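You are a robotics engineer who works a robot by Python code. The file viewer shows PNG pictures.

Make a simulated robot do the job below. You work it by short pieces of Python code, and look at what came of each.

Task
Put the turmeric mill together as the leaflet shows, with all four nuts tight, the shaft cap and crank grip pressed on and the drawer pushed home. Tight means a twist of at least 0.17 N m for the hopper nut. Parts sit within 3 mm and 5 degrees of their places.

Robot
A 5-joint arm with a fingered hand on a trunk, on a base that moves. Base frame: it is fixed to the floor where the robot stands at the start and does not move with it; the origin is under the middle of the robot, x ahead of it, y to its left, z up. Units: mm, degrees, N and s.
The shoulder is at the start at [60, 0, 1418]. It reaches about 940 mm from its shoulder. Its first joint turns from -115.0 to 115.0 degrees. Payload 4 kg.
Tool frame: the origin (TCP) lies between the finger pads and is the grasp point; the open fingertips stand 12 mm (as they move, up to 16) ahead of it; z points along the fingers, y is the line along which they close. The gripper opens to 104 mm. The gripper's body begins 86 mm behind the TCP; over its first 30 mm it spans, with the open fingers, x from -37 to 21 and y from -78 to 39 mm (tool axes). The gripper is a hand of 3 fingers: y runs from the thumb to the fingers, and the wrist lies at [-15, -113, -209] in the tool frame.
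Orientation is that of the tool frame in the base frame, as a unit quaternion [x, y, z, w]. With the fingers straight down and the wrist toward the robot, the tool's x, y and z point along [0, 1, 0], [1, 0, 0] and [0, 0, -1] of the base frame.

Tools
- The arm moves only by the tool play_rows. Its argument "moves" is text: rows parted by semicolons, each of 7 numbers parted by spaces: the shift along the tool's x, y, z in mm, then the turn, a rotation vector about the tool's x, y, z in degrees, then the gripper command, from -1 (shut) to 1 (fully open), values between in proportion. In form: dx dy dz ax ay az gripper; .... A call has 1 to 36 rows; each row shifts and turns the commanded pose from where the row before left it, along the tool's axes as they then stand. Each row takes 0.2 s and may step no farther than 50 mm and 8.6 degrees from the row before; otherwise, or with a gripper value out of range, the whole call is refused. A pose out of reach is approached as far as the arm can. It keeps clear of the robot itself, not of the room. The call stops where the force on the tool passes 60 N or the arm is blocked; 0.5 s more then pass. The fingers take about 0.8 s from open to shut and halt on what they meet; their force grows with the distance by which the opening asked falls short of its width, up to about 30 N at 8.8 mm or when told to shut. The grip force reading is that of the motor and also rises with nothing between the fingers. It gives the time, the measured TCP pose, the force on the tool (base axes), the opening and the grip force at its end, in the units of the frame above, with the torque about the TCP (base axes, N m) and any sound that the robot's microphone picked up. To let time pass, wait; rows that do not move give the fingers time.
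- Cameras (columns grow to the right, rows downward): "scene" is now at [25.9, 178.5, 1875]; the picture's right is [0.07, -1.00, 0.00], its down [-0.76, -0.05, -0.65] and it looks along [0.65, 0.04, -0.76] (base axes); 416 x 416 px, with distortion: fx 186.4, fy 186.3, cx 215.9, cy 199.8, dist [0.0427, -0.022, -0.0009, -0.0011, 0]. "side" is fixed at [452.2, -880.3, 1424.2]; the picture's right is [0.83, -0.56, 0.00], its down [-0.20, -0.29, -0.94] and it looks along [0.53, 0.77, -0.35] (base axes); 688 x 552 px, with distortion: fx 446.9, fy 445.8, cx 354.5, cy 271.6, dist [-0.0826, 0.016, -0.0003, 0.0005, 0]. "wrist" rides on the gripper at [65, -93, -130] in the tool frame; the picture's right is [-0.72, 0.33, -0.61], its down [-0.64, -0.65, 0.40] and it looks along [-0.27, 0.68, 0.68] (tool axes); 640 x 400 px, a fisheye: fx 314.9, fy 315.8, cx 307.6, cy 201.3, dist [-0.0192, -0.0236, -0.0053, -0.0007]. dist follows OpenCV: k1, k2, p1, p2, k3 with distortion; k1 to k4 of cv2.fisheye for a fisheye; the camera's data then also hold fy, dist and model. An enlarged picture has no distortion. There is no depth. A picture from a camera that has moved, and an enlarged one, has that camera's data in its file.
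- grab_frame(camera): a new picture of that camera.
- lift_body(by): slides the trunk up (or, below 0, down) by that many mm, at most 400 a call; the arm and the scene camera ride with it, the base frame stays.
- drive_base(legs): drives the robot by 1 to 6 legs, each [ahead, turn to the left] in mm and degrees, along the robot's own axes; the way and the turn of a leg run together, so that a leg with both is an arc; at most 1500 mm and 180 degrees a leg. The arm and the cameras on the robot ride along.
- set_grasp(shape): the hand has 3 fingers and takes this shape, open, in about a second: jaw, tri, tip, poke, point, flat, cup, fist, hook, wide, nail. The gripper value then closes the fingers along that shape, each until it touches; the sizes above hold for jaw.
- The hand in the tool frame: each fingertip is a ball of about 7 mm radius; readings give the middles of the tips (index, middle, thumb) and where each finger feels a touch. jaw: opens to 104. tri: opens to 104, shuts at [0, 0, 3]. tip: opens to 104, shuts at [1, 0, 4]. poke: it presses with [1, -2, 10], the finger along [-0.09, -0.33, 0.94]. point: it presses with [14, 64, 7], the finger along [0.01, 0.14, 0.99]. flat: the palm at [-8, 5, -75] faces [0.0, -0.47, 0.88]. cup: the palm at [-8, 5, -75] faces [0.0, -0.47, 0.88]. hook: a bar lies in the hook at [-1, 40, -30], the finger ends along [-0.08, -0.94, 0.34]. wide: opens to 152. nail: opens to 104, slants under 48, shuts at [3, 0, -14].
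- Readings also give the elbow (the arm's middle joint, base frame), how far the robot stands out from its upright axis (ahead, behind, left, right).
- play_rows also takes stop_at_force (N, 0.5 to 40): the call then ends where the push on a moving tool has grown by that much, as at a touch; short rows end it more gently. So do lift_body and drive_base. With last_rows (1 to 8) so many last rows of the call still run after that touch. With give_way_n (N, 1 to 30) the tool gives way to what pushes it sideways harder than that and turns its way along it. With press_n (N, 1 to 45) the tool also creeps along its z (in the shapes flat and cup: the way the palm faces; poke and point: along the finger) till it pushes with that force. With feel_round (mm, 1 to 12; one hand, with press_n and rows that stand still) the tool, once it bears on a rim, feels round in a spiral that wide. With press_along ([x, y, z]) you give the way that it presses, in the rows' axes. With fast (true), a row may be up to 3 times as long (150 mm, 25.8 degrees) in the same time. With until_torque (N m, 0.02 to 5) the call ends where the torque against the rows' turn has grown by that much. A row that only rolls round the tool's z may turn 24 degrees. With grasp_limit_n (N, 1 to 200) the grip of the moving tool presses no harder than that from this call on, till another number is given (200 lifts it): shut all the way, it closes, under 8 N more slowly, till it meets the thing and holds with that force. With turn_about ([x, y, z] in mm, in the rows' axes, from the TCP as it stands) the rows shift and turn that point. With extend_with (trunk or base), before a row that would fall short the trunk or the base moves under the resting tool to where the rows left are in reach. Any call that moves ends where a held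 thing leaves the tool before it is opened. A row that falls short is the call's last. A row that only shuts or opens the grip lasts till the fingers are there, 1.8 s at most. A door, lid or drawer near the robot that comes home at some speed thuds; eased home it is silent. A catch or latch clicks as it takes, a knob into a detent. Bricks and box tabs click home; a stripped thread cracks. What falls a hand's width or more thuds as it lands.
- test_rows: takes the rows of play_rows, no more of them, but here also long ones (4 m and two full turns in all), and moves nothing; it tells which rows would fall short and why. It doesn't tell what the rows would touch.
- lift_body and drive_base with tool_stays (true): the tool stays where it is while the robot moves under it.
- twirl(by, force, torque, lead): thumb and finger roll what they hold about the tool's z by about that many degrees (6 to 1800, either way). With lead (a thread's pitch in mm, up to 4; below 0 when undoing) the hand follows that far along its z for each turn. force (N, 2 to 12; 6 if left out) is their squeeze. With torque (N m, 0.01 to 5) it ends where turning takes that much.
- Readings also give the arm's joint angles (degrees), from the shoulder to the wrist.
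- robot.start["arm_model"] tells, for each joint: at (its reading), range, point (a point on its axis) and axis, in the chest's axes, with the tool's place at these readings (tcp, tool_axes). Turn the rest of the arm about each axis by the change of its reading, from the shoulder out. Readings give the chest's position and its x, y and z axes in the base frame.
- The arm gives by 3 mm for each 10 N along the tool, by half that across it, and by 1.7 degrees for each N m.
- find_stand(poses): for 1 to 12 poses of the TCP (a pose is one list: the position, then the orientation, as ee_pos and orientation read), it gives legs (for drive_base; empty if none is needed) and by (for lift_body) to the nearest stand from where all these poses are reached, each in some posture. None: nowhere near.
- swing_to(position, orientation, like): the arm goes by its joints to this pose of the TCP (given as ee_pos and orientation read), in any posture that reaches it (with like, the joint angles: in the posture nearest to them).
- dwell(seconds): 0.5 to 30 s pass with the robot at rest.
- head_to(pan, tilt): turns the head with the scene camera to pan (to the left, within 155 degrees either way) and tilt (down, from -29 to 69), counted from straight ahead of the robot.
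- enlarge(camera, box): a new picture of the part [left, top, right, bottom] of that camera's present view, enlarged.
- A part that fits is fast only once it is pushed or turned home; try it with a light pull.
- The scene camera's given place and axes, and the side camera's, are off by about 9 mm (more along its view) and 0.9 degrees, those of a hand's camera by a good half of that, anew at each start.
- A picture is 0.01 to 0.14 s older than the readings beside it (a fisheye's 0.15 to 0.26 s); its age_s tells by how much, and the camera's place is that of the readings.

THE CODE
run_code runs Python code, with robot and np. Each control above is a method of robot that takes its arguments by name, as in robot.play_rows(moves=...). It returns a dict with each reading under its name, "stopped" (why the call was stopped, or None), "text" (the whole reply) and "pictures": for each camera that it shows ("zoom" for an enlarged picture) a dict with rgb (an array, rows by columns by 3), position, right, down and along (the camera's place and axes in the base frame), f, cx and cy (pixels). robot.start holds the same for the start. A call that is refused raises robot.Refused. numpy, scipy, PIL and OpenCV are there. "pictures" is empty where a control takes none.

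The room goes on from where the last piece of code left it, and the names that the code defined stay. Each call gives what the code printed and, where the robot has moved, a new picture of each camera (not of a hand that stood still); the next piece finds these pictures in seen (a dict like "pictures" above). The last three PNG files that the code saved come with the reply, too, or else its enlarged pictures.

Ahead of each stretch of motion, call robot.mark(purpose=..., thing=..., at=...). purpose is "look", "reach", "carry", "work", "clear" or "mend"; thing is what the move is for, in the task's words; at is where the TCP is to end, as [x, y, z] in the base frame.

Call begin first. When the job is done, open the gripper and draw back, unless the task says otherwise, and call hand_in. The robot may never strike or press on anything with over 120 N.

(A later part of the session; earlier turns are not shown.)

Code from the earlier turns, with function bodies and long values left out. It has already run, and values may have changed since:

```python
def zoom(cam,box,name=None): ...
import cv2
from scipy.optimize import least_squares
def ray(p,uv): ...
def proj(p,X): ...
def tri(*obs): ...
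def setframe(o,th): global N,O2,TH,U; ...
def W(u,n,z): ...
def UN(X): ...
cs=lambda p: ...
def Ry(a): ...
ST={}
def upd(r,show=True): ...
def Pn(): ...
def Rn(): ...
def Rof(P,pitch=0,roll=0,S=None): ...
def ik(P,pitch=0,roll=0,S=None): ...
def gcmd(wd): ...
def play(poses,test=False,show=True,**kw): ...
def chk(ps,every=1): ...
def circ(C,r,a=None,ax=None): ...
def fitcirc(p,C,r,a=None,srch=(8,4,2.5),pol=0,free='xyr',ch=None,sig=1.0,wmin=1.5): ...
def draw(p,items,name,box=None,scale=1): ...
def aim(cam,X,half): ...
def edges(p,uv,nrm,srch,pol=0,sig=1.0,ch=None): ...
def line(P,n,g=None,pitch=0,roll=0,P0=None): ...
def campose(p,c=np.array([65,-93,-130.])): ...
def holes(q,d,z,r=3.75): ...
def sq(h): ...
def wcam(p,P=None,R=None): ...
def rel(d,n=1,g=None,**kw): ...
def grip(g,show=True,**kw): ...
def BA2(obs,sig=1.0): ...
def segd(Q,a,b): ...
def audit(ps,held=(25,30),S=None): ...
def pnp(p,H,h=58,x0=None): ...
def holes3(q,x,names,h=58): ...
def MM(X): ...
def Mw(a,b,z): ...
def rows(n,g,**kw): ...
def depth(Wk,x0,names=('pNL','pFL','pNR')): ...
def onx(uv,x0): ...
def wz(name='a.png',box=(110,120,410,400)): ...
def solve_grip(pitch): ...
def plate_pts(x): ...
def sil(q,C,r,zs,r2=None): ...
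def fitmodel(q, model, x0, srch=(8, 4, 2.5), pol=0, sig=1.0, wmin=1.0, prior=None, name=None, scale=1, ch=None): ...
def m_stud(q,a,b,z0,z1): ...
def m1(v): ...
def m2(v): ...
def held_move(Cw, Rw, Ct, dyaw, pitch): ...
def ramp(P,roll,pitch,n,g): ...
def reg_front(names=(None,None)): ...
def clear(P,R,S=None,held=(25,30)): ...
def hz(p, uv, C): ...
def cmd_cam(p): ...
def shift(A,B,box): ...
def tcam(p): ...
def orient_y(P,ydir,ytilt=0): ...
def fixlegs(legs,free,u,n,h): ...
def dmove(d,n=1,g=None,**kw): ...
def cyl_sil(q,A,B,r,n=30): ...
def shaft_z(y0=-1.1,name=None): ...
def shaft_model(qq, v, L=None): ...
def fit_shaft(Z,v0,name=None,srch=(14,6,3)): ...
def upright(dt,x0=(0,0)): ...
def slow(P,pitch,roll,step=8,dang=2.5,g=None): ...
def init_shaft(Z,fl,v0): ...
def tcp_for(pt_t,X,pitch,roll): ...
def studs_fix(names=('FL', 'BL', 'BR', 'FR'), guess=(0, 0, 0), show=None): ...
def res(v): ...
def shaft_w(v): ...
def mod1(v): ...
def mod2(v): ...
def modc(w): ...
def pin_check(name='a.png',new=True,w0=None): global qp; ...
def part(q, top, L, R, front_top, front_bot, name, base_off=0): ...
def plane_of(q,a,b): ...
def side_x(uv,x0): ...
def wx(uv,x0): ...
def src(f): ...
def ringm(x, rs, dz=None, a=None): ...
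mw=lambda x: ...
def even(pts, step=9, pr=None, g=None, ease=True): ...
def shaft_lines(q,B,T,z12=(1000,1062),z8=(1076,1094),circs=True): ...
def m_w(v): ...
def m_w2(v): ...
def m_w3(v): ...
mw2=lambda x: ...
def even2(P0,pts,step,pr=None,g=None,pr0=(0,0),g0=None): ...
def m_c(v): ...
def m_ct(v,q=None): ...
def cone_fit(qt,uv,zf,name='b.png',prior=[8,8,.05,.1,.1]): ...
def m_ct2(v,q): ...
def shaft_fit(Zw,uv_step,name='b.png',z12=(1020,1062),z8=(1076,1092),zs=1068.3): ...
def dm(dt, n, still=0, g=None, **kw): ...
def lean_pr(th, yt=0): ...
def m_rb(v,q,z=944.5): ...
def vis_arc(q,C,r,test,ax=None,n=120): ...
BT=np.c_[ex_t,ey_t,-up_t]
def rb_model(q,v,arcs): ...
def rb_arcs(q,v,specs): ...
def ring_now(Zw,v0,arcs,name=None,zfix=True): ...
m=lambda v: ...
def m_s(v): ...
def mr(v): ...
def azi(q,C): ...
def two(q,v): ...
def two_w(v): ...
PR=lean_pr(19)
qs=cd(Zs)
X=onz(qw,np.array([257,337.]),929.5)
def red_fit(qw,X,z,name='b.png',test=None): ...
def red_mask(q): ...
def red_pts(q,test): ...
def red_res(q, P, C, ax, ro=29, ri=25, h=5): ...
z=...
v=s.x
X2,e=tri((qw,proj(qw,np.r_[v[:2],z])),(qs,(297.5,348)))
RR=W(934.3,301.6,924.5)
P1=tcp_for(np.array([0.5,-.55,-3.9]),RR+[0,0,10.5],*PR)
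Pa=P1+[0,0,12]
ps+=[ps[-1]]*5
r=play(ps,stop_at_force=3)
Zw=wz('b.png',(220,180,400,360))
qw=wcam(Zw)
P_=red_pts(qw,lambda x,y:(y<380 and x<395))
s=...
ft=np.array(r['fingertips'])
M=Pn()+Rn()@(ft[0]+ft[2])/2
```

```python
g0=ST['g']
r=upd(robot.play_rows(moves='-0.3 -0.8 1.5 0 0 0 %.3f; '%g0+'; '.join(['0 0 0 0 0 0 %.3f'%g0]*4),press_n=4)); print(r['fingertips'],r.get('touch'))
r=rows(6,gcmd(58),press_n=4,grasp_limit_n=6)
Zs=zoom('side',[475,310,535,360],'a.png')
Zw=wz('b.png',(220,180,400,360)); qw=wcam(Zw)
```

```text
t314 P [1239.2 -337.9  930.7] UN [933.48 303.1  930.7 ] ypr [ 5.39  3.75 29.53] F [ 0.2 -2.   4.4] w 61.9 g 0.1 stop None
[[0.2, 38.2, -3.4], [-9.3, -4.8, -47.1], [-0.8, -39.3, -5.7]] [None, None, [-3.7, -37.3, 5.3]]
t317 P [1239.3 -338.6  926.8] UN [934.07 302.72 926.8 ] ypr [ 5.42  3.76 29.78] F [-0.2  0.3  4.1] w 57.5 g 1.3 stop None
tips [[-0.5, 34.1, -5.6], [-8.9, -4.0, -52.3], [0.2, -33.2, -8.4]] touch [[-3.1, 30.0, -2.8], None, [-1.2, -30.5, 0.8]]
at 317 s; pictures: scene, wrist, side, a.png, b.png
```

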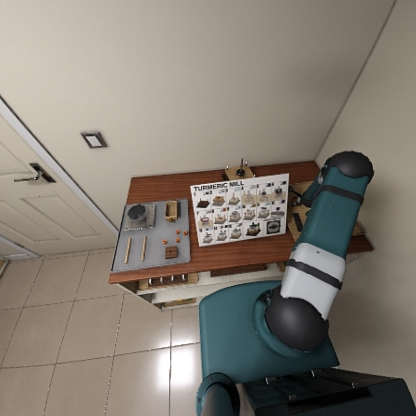

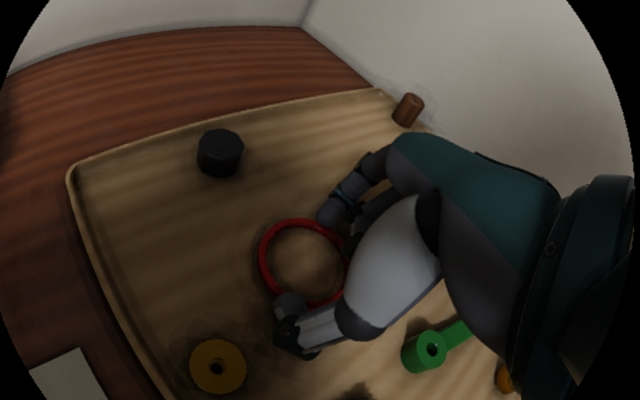

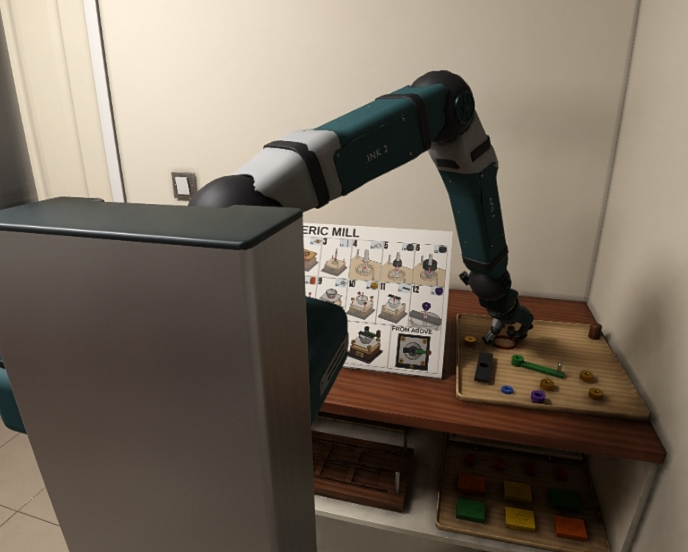

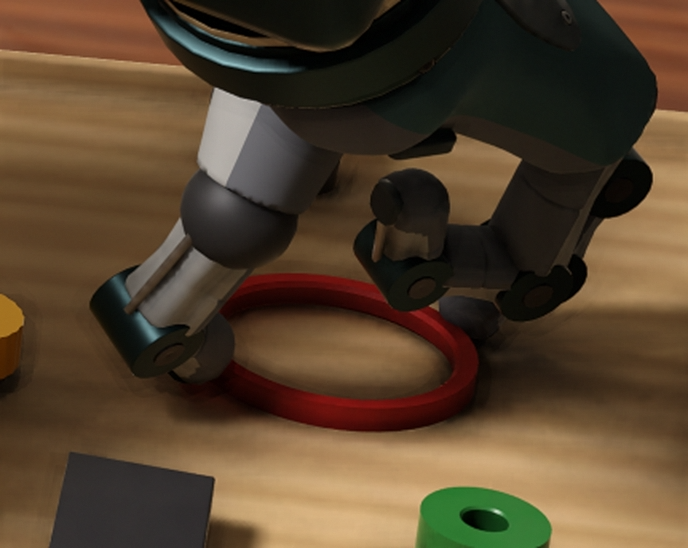

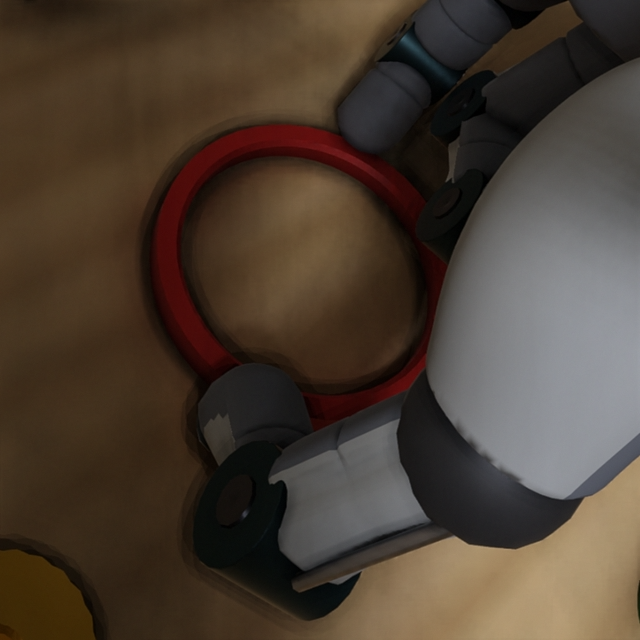

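```python
def red_now(Zw,test,z=None,x0=None,free_tilt=False):
    qw=wcam(Zw); P_=red_pts(qw,test); ft=np.array(ST['fingertips']); M=Pn()+Rn()@(ft[0]+ft[2])/2
    if not free_tilt:
        s=least_squares(lambda v:red_res(qw,P_,np.r_[v[:2],z],np.array([0,0,-1.]),29.2,25.35,5),M[:2],loss='cauchy',f_scale=.3); Cc=np.r_[s.x[:2],z]; ax=np.array([0,0,-1.])
    else:
        f=lambda v:(v[:3],(np.array([0,0,-1.])+U*np.radians(v[3])+N*np.radians(v[4]))/np.sqrt(1+np.radians(v[3])**2+np.radians(v[4])**2))
        s=least_squares(lambda v:red_res(qw,P_,*f(v),29.2,25.35,5),np.r_[M-[0,0,4],0,0] if x0 is None else x0,loss='cauchy',f_scale=.3); Cc,ax=f(s.x)
    ey=Rn()[:,1].copy(); ey[2]=0; ey/=np.linalg.norm(ey); ex=np.cross([0,0,1],ey); d=Cc-M
    print('ring top',UN(Cc),'err %.2f'%np.median(abs(s.fun)),'rel. tips x,y,down',np.round([d@ex,d@ey,-d[2]],2),'tilt x,y',np.degrees([ax@ex,ax@ey]).round(1)); return Cc,ax
tst=lambda x,y:(x<335 and y<350) or (x>330 and 330<y<415 and x<415)
Cc,ax=red_now(Zw,tst,929.5); Cc,ax=red_now(Zw,tst,free_tilt=True)
```

```text
ring top [935.65 300.64 929.5 ] err 0.20 rel. tips x,y,down [-0.18 -0.19  3.87] tilt x,y [0. 0.]
ring top [936.5  301.09 927.72] err 0.18 rel. tips x,y,down [-0.23  0.77  5.65] tilt x,y [1.2 0.4]
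at 317 s; pictures: none, as the robot has not moved
```

```python
r=rows(8,-1,press_n=4,grasp_limit_n=5)
Zw=wz('b.png',(220,180,400,360)); Cc,ax=red_now(Zw,tst,free_tilt=True)
Zs=zoom('side',[475,310,535,360],'a.png')
```

```text
t319 P [1239.8 -337.   925.6] UN [933.19 304.15 925.6 ] ypr [ 5.29  3.82 29.63] F [0.8 1.4 2.8] w 54.7 g 4.8 stop None
tips [[0.2, 32.2, -7.3], [-9.2, -3.4, -56.3], [0.3, -33.8, -10.4]] touch [[-0.8, 28.2, -5.7], None, [-1.0, -28.8, -4.4]]
ring top [936.57 302.3  927.78] err 0.16 rel. tips x,y,down [-0.69  2.73  6.27] tilt x,y [2.  0.8]
at 319 s; pictures: scene, wrist, side, b.png, a.png
```

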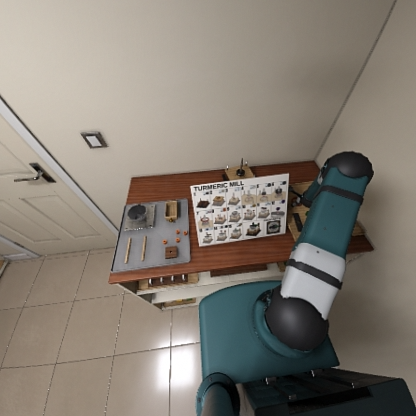

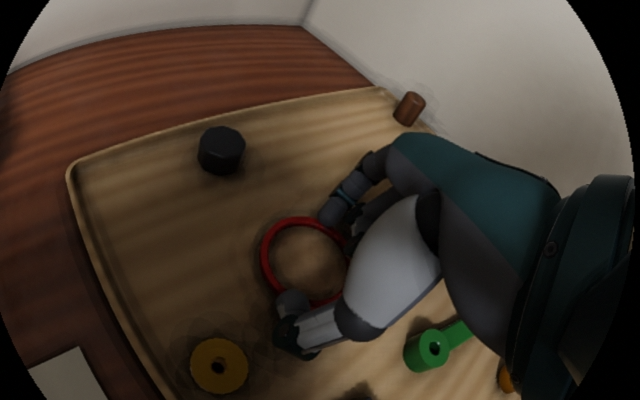

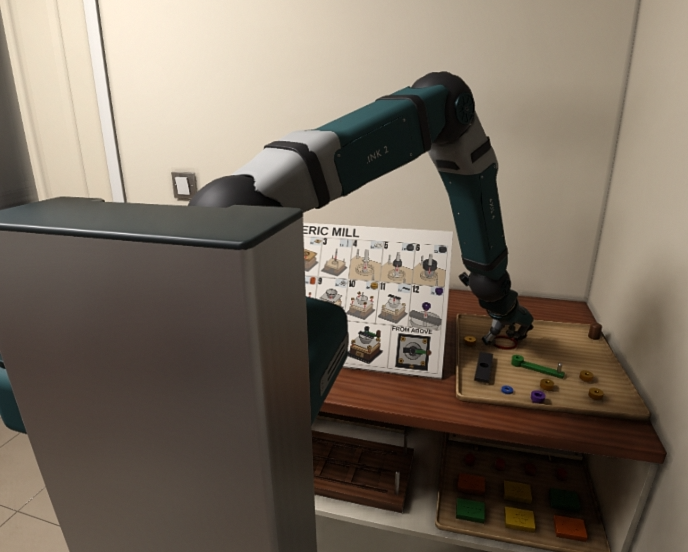

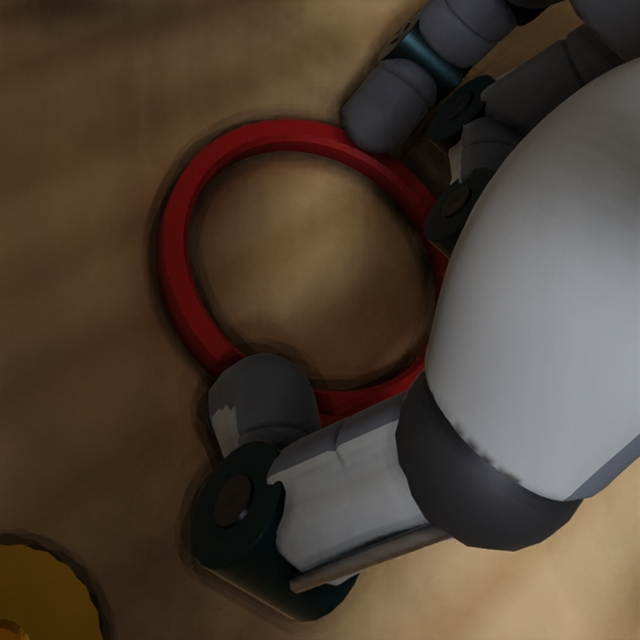

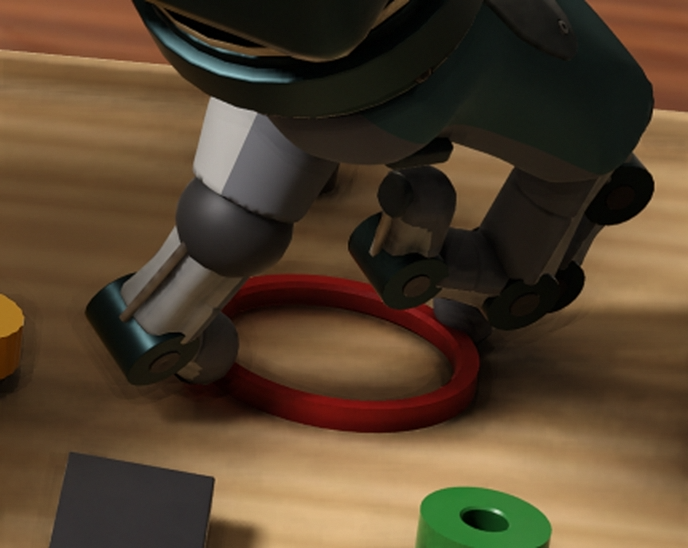

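```python
robot.mark(purpose='carry',thing='red ring',at=[float(a) for a in Mw(0,0,1002)])
r=dmove([0,0,16],5)
Zw=wz('b.png',(220,180,400,360)); Cc,ax=red_now(Zw,tst,free_tilt=True)
Zs=zoom('side',[475,305,535,355],'a.png')
```

```text
t320 P [1239.4 -337.5  941.6] UN [933.31 303.52 941.6 ] ypr [ 5.17  3.88 29.48] F [-0.4  2.   0. ] w 54.8 g 5.3 stop None
tips [[-0.7, 30.7, -8.7], [-9.2, -3.4, -56.3], [-0.4, -32.2, -9.5]] touch [[-5.0, 28.3, -1.6], None, [0.1, -29.0, -2.6]]
ring top [932.82 299.06 948.44] err 0.08 rel. tips x,y,down [-0.12 -1.96  1.59] tilt x,y [-0.3 -1.4]
at 320 s; pictures: scene, wrist, side, b.png, a.png
```

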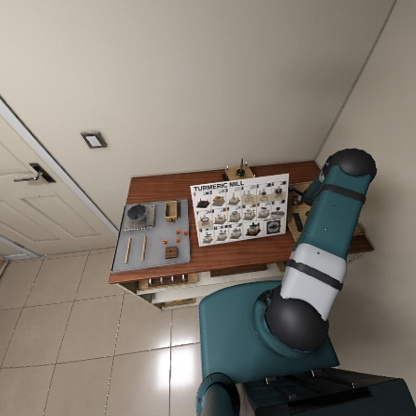

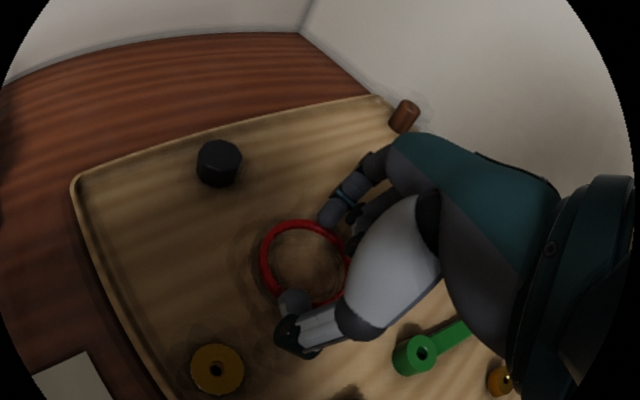

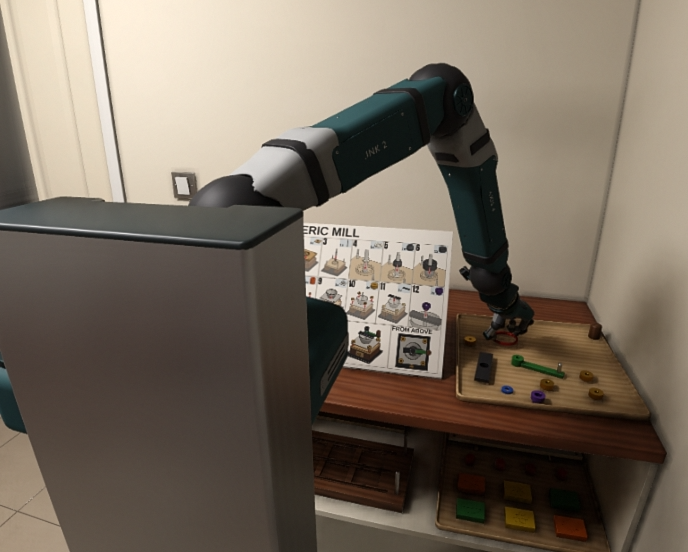

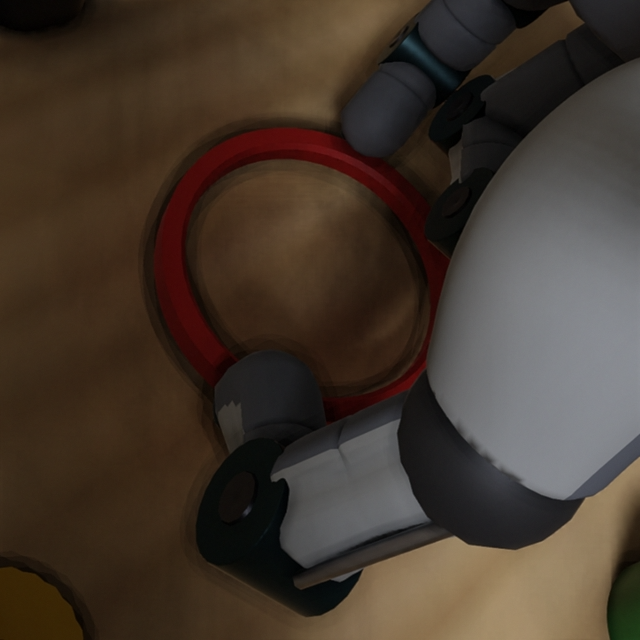

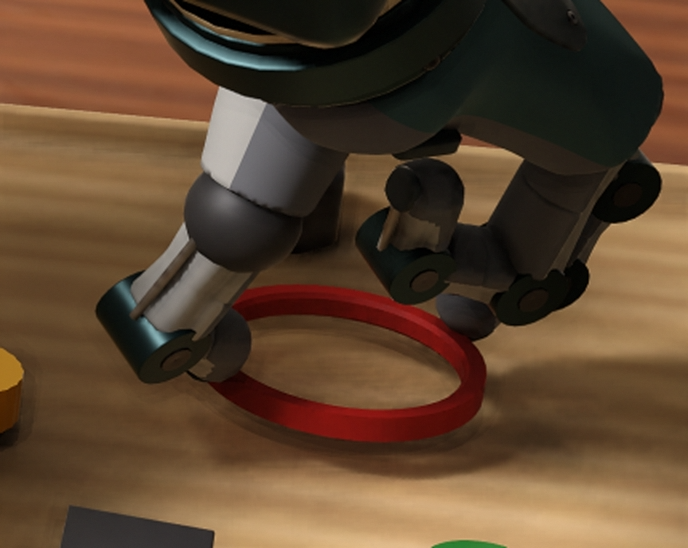

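```python
Z0=Zw
ps=even([W(935,318,965),W(930,365,1010),W(900,410,1050)],step=9,pr=[PR]*3)
print(audit(ps,held=(5,30)))
r=play(ps); print(r['fingertips'],r.get('touch'))
Zw=wz('b.png',(220,180,400,360))
d=cv2.absdiff(red_mask(Z0)*255,red_mask(Zw)*255); print(d.sum()/255, red_mask(Z0).sum())
```

```text
rows 20 leaflet gap 31 cam at [933.6  304.96 944.32] D 523..575 wall 156
True
t324 P [1297.7 -242.3 1048.7] UN [ 899.81  410.01 1048.7 ] ypr [12.68  3.67 30.14] F [-0.5  0.7  0.3] w 54.1 g 5.2 stop None
[[-0.7, 30.7, -8.7], [-9.2, -3.4, -56.3], [-0.4, -32.2, -9.5]] [[-4.9, 28.1, -2.7], None, [-0.8, -27.4, -2.0]]
3381.0 16255
at 324 s; pictures: scene, wrist, side, b.png
```

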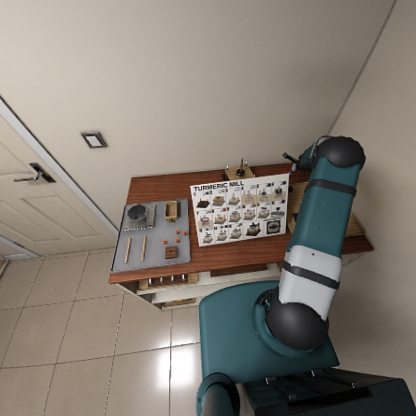

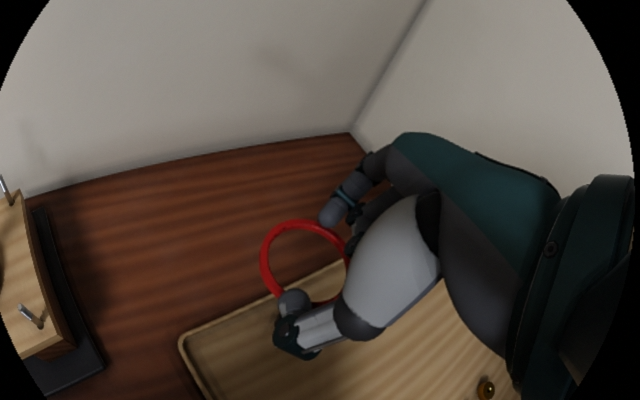

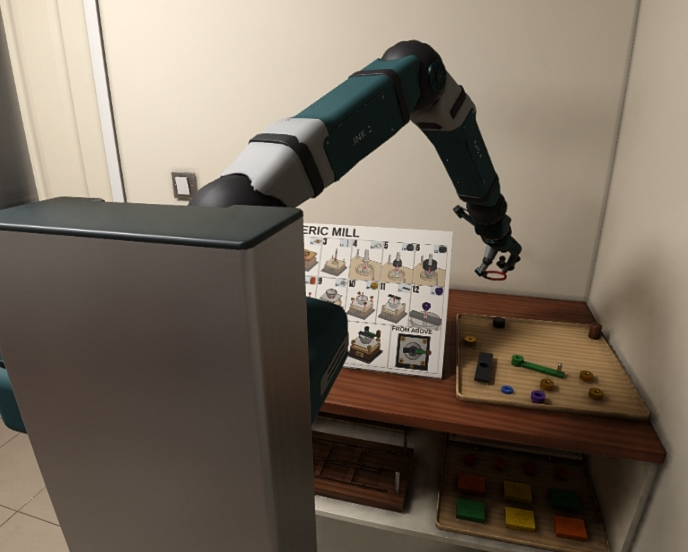

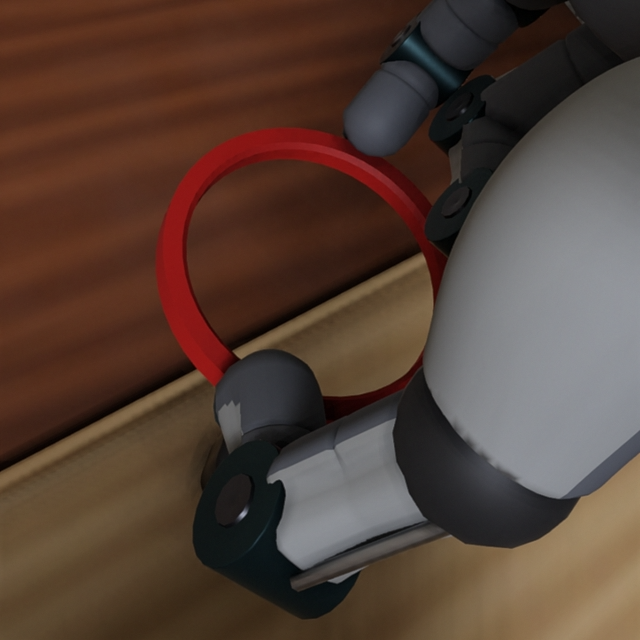

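```python
ft=np.array(ST['fingertips']); ct=(ft[0]+ft[2])/2+Rn().T@np.array([0,0,-5.])
P1=tcp_for(ct,W(654.3,492,1122),*PR)
ps=even([W(830,448,1092),W(740,476,1118),P1],step=11,pr=[PR]*3)
print(audit(ps,held=(5,30)))
r=play(ps); print(r['fingertips'],r.get('touch'))
r=rows(3,-1)
Zw=wz('b.png',(220,180,400,360))
Zc=zoom('scene',[222,140,267,185],'c.png')
```

```text
rows 28 leaflet gap 36 body at [ 884.06  420.15 1060.98] D 576..587 wall 54
True
t330 P [1198.    -2.3 1121.4] UN [ 653.35  492.46 1121.4 ] ypr [33.7   3.98 29.84] F [ 0.1  0.4 -0.7] w 53.0 g 4.6 stop None
[[1.4, 31.3, -9.6], [-9.2, -3.4, -56.3], [0.1, -32.6, -10.6]] [[-4.3, 27.8, -4.5], None, [0.2, -29.9, -2.9]]
t331 P [1197.9   -2.1 1121.3] UN [ 653.14  492.52 1121.3 ] ypr [33.7   3.98 29.84] F [0.4 0.5 0.5] w 53.0 g 5.2 stop None
tips [[0.7, 33.0, -10.3], [-9.2, -3.4, -56.3], [0.1, -32.6, -10.6]] touch [[-3.9, 28.6, -3.9], None, [0.1, -27.6, -2.3]]
at 331 s; pictures: scene, wrist, side, b.png, c.png
```

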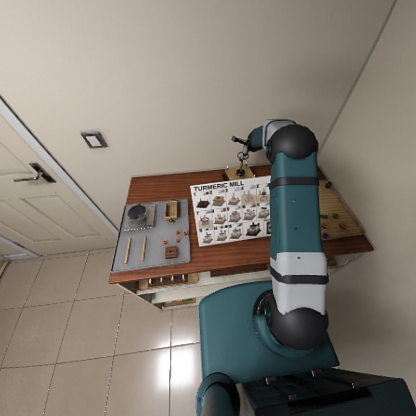

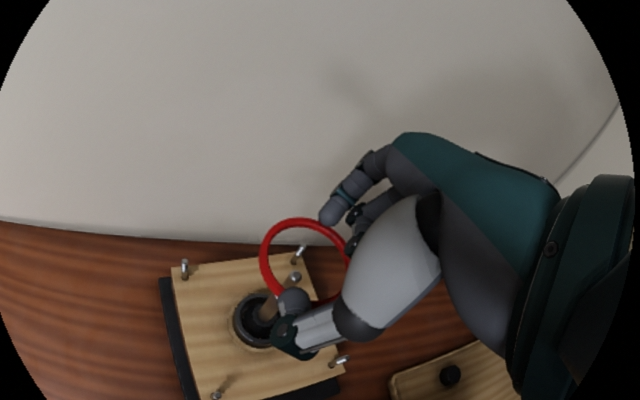

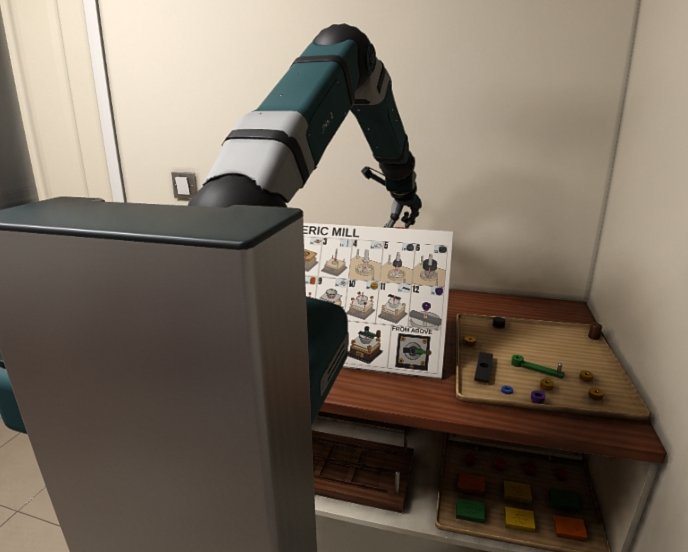

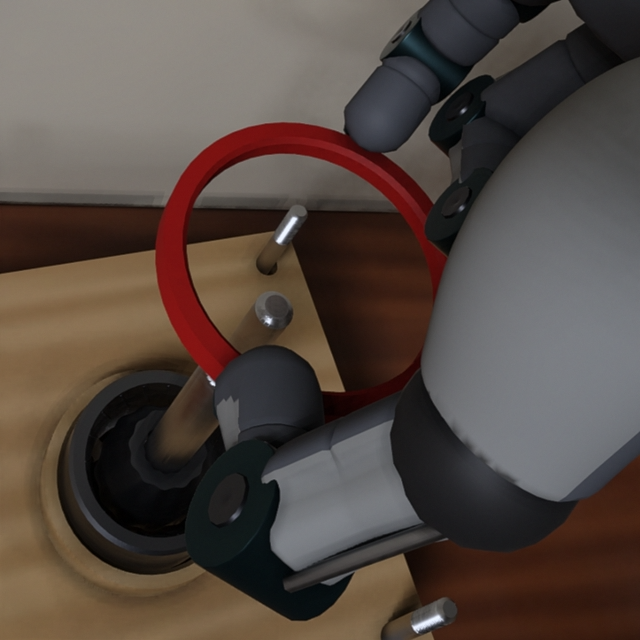

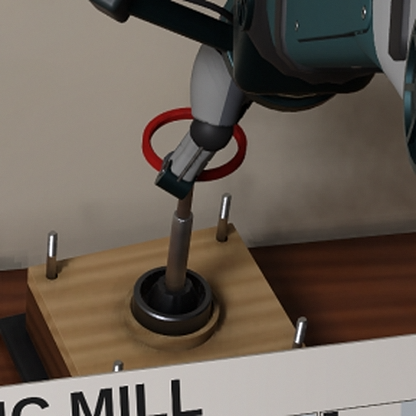

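```python
r=dm((-2.5,0,100),12,stop_at_force=2.5)
Zw=wz('b.png',(220,180,400,360))
Zc=zoom('scene',[222,150,262,190],'c.png')
```

```text
t336 P [1197.8   -3.  1020.3] UN [ 653.75  491.85 1020.3 ] ypr [33.7   3.98 29.84] F [-0.3  0.7  0.9] w 53.0 g 4.9 stop None
tips [[0.7, 33.0, -10.3], [-9.2, -3.4, -56.3], [0.1, -32.6, -10.6]] touch [[-4.4, 29.0, -4.6], None, [0.0, -29.0, -2.7]] None
at 335 s; pictures: scene, wrist, side, b.png, c.png
```

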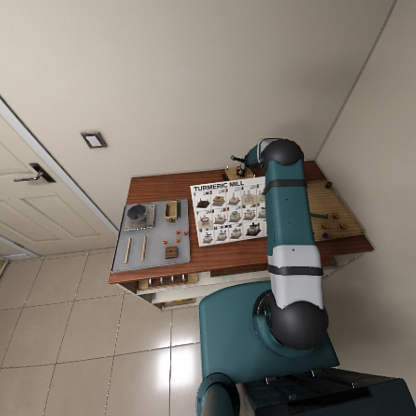

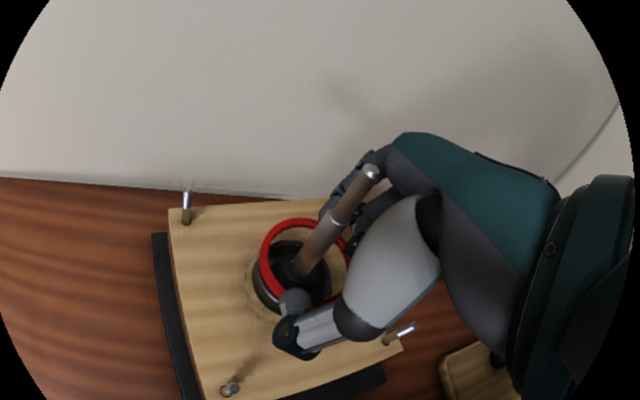

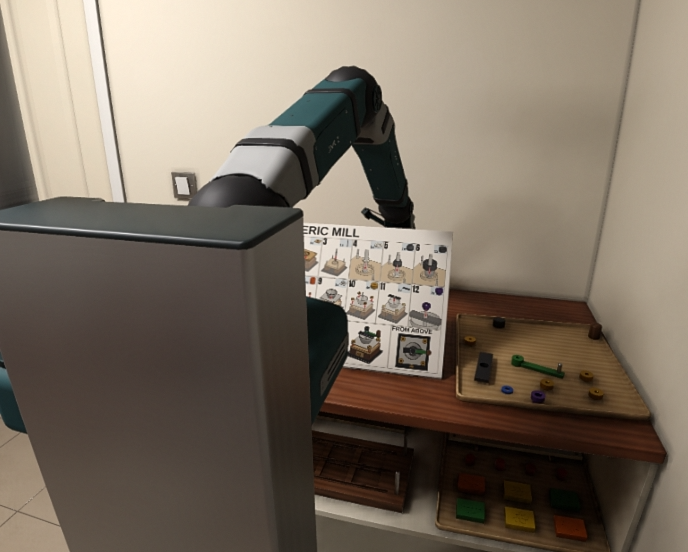

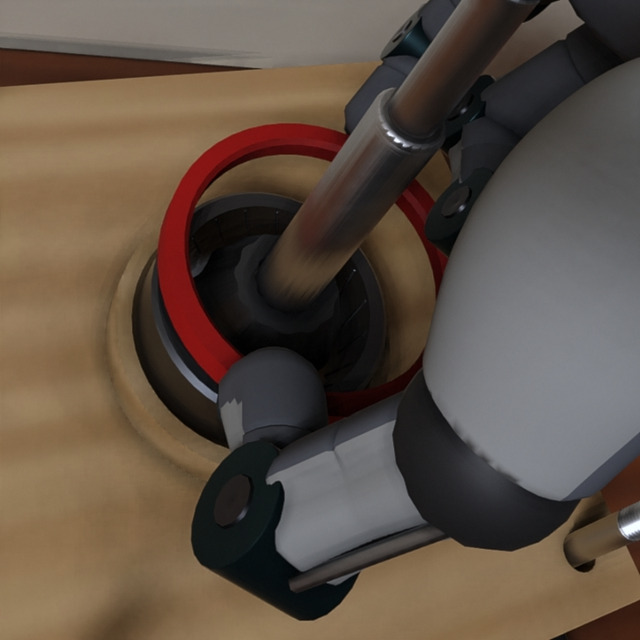

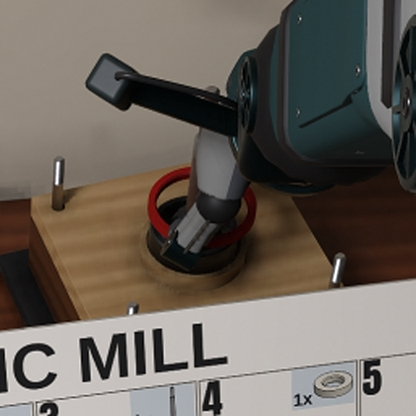

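```python
qw=wcam(Zw); qc=cs(Zc)
tst2=lambda x,y:(x<325 and y<345) or (x>335 and 370<y<415 and x<405)
Cc,ax=red_now(Zw,tst2,free_tilt=True)
def burr_fit(qw,t1,t2,z=1006,name='a.png'):
    C=W(654.3,491.5,z)
    a1=vis_arc(qw,C-[0,0,.8],24.5,t1); a2=vis_arc(qw,C-[0,0,12],25.9,t2)
    v,e,n=fitmodel(qw,lambda v:[circ(np.r_[v[:2],z-.8],24.5,a) for a in a1]+[circ(np.r_[v[:2],z-12],25.9,a) for a in a2],C[:2],srch=(10,5,3),name=name,scale=1.3)
    print('burr',UN(np.r_[v,z]),e,n); return np.r_[v,z]
for z in (1006,1008): Bc=burr_fit(qw,lambda x,y:(y<215 and 205<x<295) or (x>362 and 255<y<380),lambda x,y:x<205 and 290<y<430,z)
# head camera
Pc=red_pts(qc,lambda x,y:x<165 or (x>245 and y>185))
print(len(Pc))
for z in (Cc[2]-2,Cc[2],Cc[2]+2):
    s=least_squares(lambda v:red_res(qc,Pc,np.r_[v[:2],z],ax,29.2,25.35,5),Cc[:2],loss='cauchy',f_scale=.3); print('head: red',UN(np.r_[s.x,z]),np.median(abs(s.fun)))
```

```text
ring top [ 656.43  488.75 1025.95] err 0.10 rel. tips x,y,down [-0.85 -1.49  4.36] tilt x,y [ 1.8 -0.1]
burr [ 654.57  490.45 1006.  ] 0.28 49
burr [ 654.05  489.79 1008.  ] 0.21 47
102
head: red [ 656.69  489.58 1023.95] 0.23763872825454158
head: red [ 656.15  487.5  1025.95] 0.2378127066694642
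head: red [ 655.61  485.42 1027.95] 0.24441709785760501
at 335 s; pictures: a.png
```

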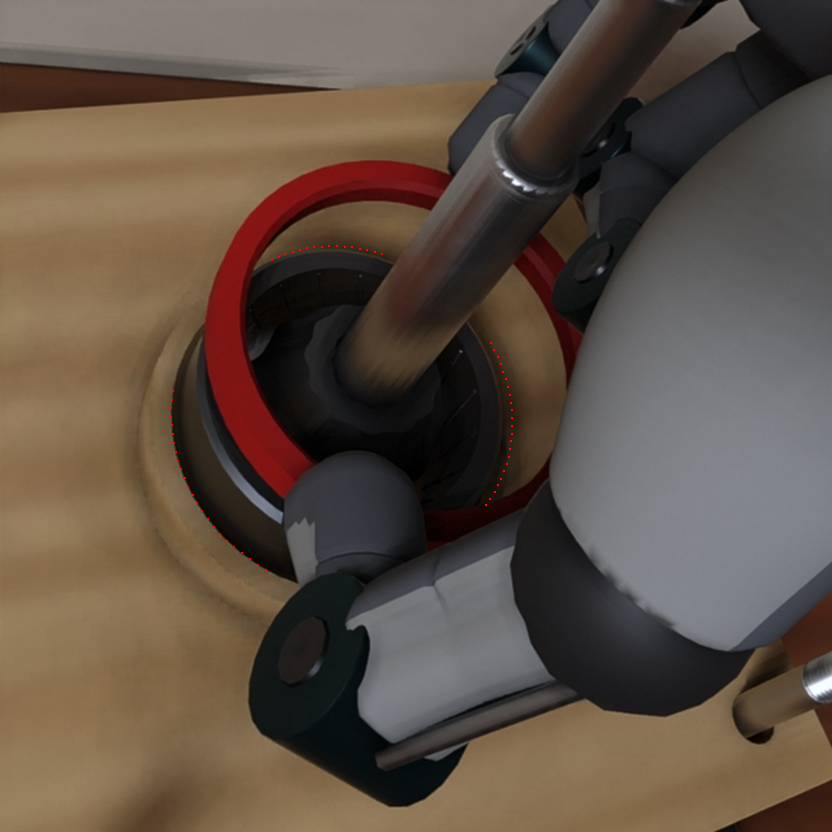

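```python
d=U*-2.1+N*1.7; R=Rn(); ey=R[:,1].copy(); ey[2]=0; ey/=np.linalg.norm(ey); ex=np.cross([0,0,1],ey)
r=dm((d@ex,d@ey,11.5),3,still=7,stop_at_force=2.5)
Zw=wz('b.png',(220,180,400,360)); qw=wcam(Zw)
Zc=zoom('scene',[222,150,262,190],'c.png')
Cc,ax=red_now(Zw,tst2,free_tilt=True)
```

```text
t338 P [1198.    1. 1010.] UN [ 650.86  494.63 1010.  ] ypr [33.7   3.98 29.84] F [-0.2 -0.2  0.2] w 53.0 g 5.0 stop None
tips [[0.7, 33.0, -10.3], [-9.2, -3.4, -56.3], [0.1, -32.6, -10.6]] touch [[-4.1, 28.7, -4.3], None, [0.0, -28.6, -2.7]] None
ring top [ 653.94  492.23 1014.34] err 0.08 rel. tips x,y,down [-0.83 -0.69  5.67] tilt x,y [2.2 0.3]
at 338 s; pictures: scene, wrist, side, b.png, c.png
```

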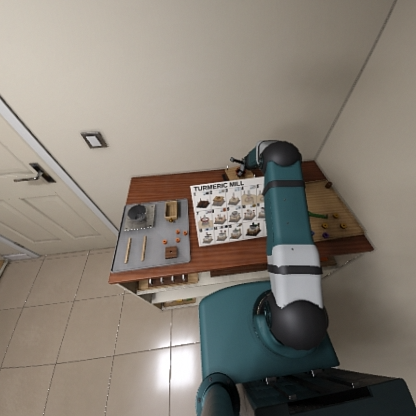

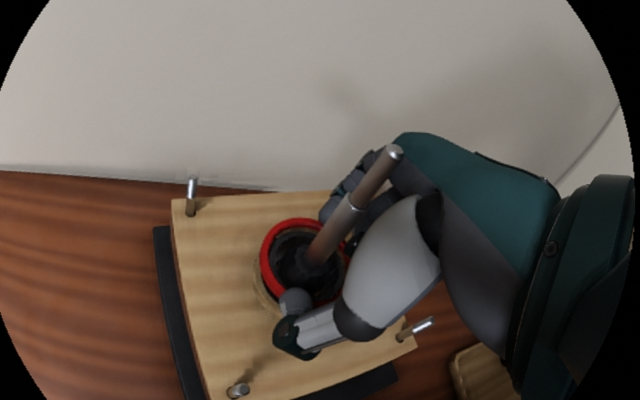

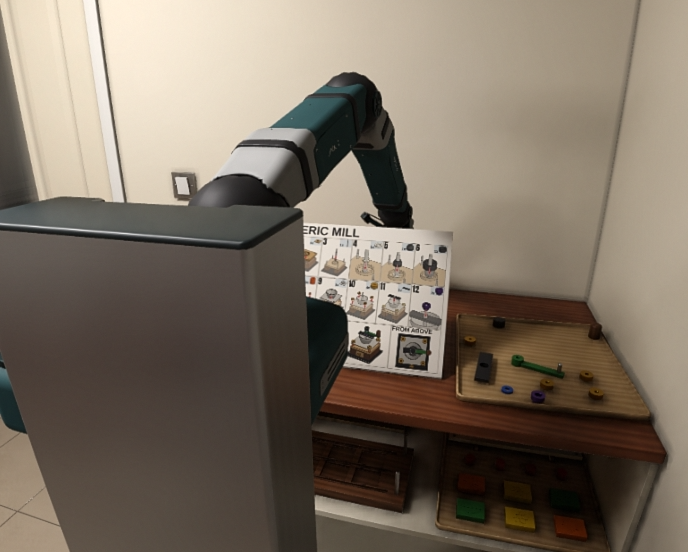

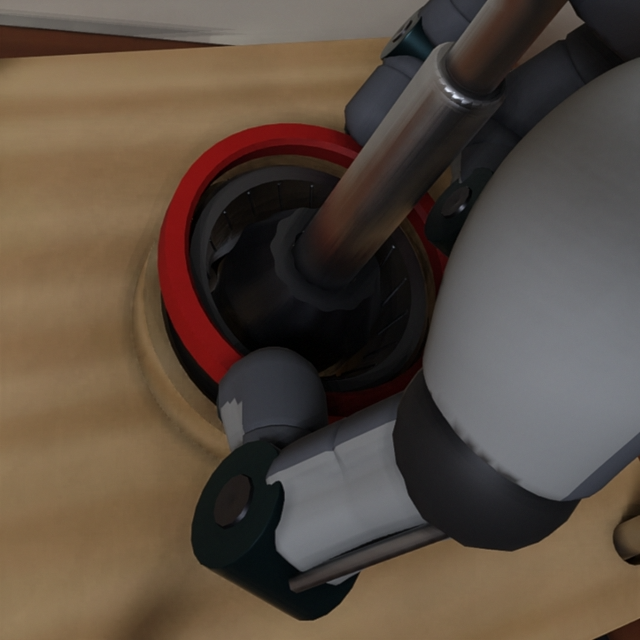

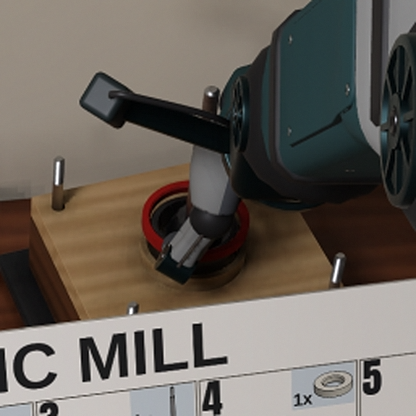

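```python
def burr_fit2(qw,t1,t2,z=1006,name='a.png'):
    C=W(654.3,491.5,z)
    a1=vis_arc(qw,C-[0,0,.8],24.5,t1); a2=vis_arc(qw,C,20.3,t2)
    m=lambda v:[circ(np.r_[v[:2],z-.8],24.5,a) for a in a1]+[circ(np.r_[v[:2],z],v[2],a) for a in a2]
    v,e,n=fitmodel(qw,m,np.r_[C[:2],20.3],srch=(7,4,2.5),name=name,scale=1.5,wmin=.5)
    print('burr',UN(np.r_[v[:2],z]),v[2],e,n); return np.r_[v[:2],z]
for z in (1008,1006): Bc=burr_fit2(qw,lambda x,y:(y<205 and 205<x<335) or (x>412 and 240<y<345),lambda x,y:(x<300 and y<335) or (x>385 and 250<y<350),z)
```

```text
burr [ 654.11  492.59 1008.  ] 20.275986114405942 0.28 85
burr [ 655.07  493.6  1006.  ] 20.53130350583519 0.14 76
at 338 s; pictures: a.png
```

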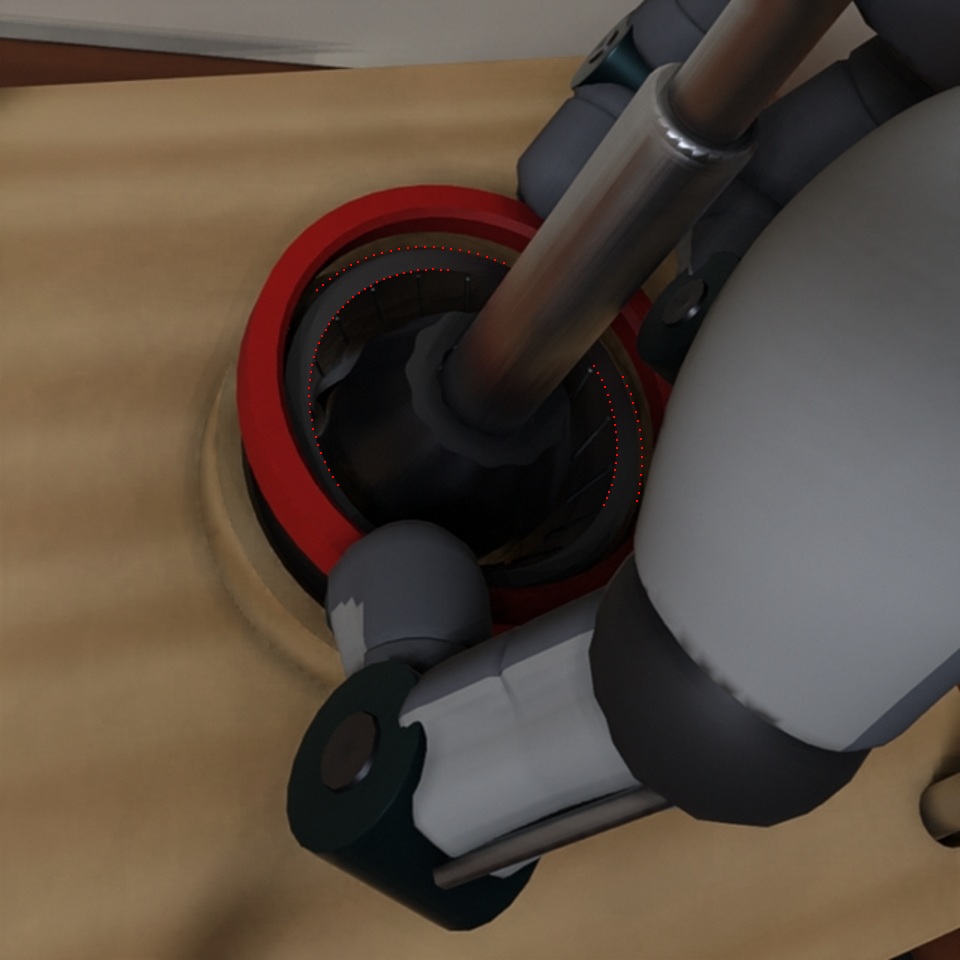

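```python
r=dmove(U*.4+N*.6+[0,0,-14],7,stop_at_force=2)
Zw=wz('b.png',(220,180,400,360)); qw=wcam(Zw)
Zc=zoom('scene',[222,150,262,190],'c.png')
Cc,ax=red_now(Zw,tst2,free_tilt=True)
```

```text
t340 P [1200.7    0.5  997.7] UN [653.02 496.33 997.7 ] ypr [33.59  4.12 29.72] F [-0.4  0.1  1.4] w 52.5 g 5.0 stop stopped in row 7: the force on the tool changed by as much as was asked; the commanded pose now lies on the row's line, as far along as the tool got
tips [[1.2, 30.9, -10.6], [-9.2, -3.4, -56.3], [1.0, -33.5, -12.5]] touch [[-3.0, 28.2, -3.7], None, [0.3, -27.7, -4.3]]
ring top [ 651.6   486.73 1016.21] err 0.17 rel. tips x,y,down [-0.97 -7.64 -7.24] tilt x,y [ 0.1 -6.2]
at 340 s; pictures: scene, wrist, side, b.png, c.png
```

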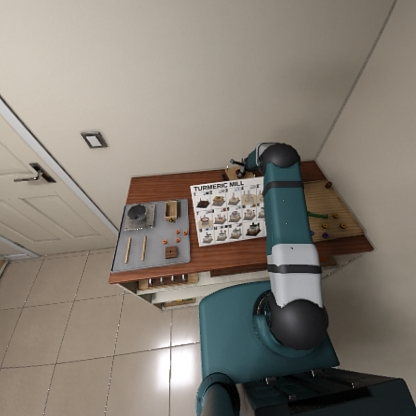

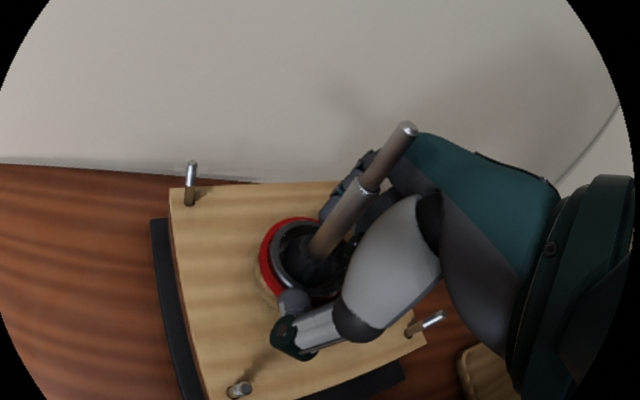

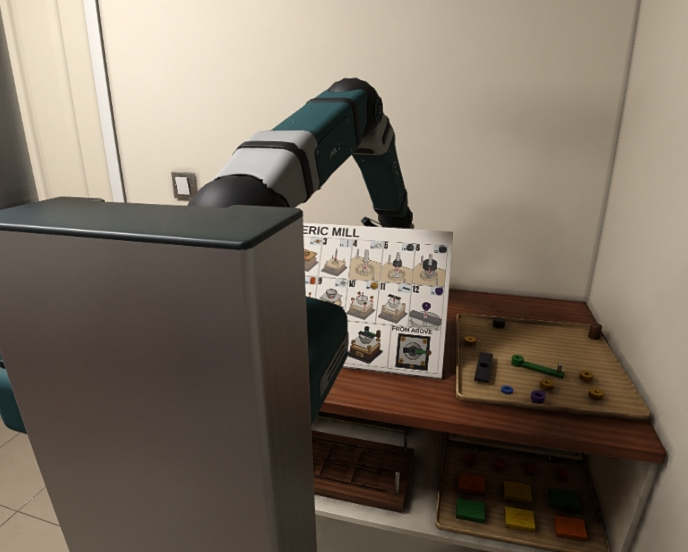

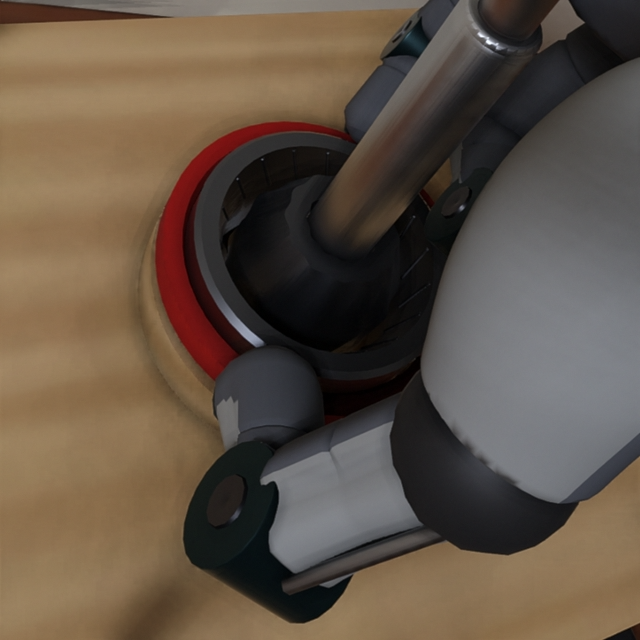

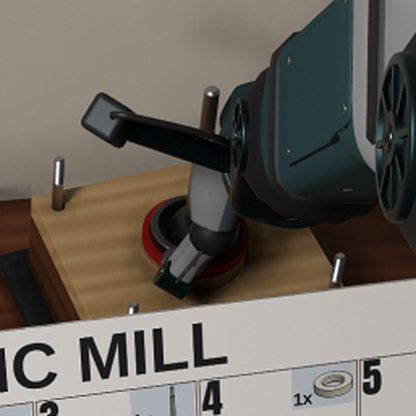

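```python
robot.mark(purpose='clear',thing='red ring',at=[float(a) for a in Pn()+[0,0,130]])
r=dm((0,0,-3),2,g=gcmd(62),still=2)
r=dm((-2,0,-128),6)
Zw=wz('b.png',(200,270,330,400)); qw=wcam(Zw)
Zc=zoom('scene',[226,154,258,186],'c.png')
Zt=zoom('scene',[135,195,205,265],'a.png')
for sp in [(287,197),(323,186),(287,153),(226.5,152)]:
    P=W(*sp,940); print(sp,clear(P,Rof(P,0,0),None,(0,5)),ik(P,0,0))
for p in [(310,240,1000),(320,300,1050),(340,350,1100),(380,400,1110),(450,440,1110),(520,450,1100),(600,420,1060),(600,420,1005),(720,440,1005),(590,540,1005),(700,560,1005)]:
    P=W(*p); print(p,clear(P,Rof(P,0,0),None,(16,8)),ik(P,0,0)[1])
```

```text
t341 P [1198.2   -0.4 1000.3] UN [ 652.05  493.86 1000.3 ] ypr [33.72  4.09 29.89] F [ 0.7 -1.3  0.1] w 61.9 g 0.1 stop None
tips [[-0.4, 38.6, -3.4], [-8.9, -2.7, -48.7], [1.3, -38.4, -4.7]] touch None None
t342 P [1198.9   -3.7 1128.3] UN [ 655.    492.22 1128.3 ] ypr [33.49  4.1  29.72] F [-0.2  0.2 -0.2] w 61.8 g 0.0 stop None
tips [[-0.4, 38.6, -3.4], [-9.5, -2.9, -47.9], [0.6, -39.0, -3.7]] touch None None
(287, 197) (23.4, 'body') (array([-33.44,  51.14, 115.2 , -23.35]), np.float64(435.1317886932582))
(323, 186) (-2.5, 'body') (array([-30.66,  49.6 , 120.84, -27.44]), np.float64(407.7957998345881))
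(287, 153) (39.9, 'body') (array([-36.33,  49.32, 121.94, -28.26]), np.float64(402.34665894612215))
(226.5, 152) (88.7, 'body') (array([-41.7 ,  51.37, 114.44, -22.81]), np.float64(438.74953366561505))
(310, 240, 1000) (2.1, 'body') 440.86839357386555
(320, 300, 1050) (-14.9, 'body') 480.700501484252
(340, 350, 1100) (20.9, 'body') 515.6783951385639
(380, 400, 1110) (59.5, 'cam') 548.3998760714286
(450, 440, 1110) (73.3, 'cam') 568.7985112315266
(520, 450, 1100) (77.5, 'cam') 567.7320456161083
(600, 420, 1060) (38.1, 'cam') 535.1894384497762
(600, 420, 1005) (5.5, 'wrist') 541.2803294303117
(720, 440, 1005) (19.0, 'wrist') 573.4749674078691
(590, 540, 1005) (59.4, 'fore') 659.9385159707019
(700, 560, 1005) (43.4, 'fore') 687.453900499821
at 343 s; pictures: scene, wrist, side, b.png, c.png, a.png
```

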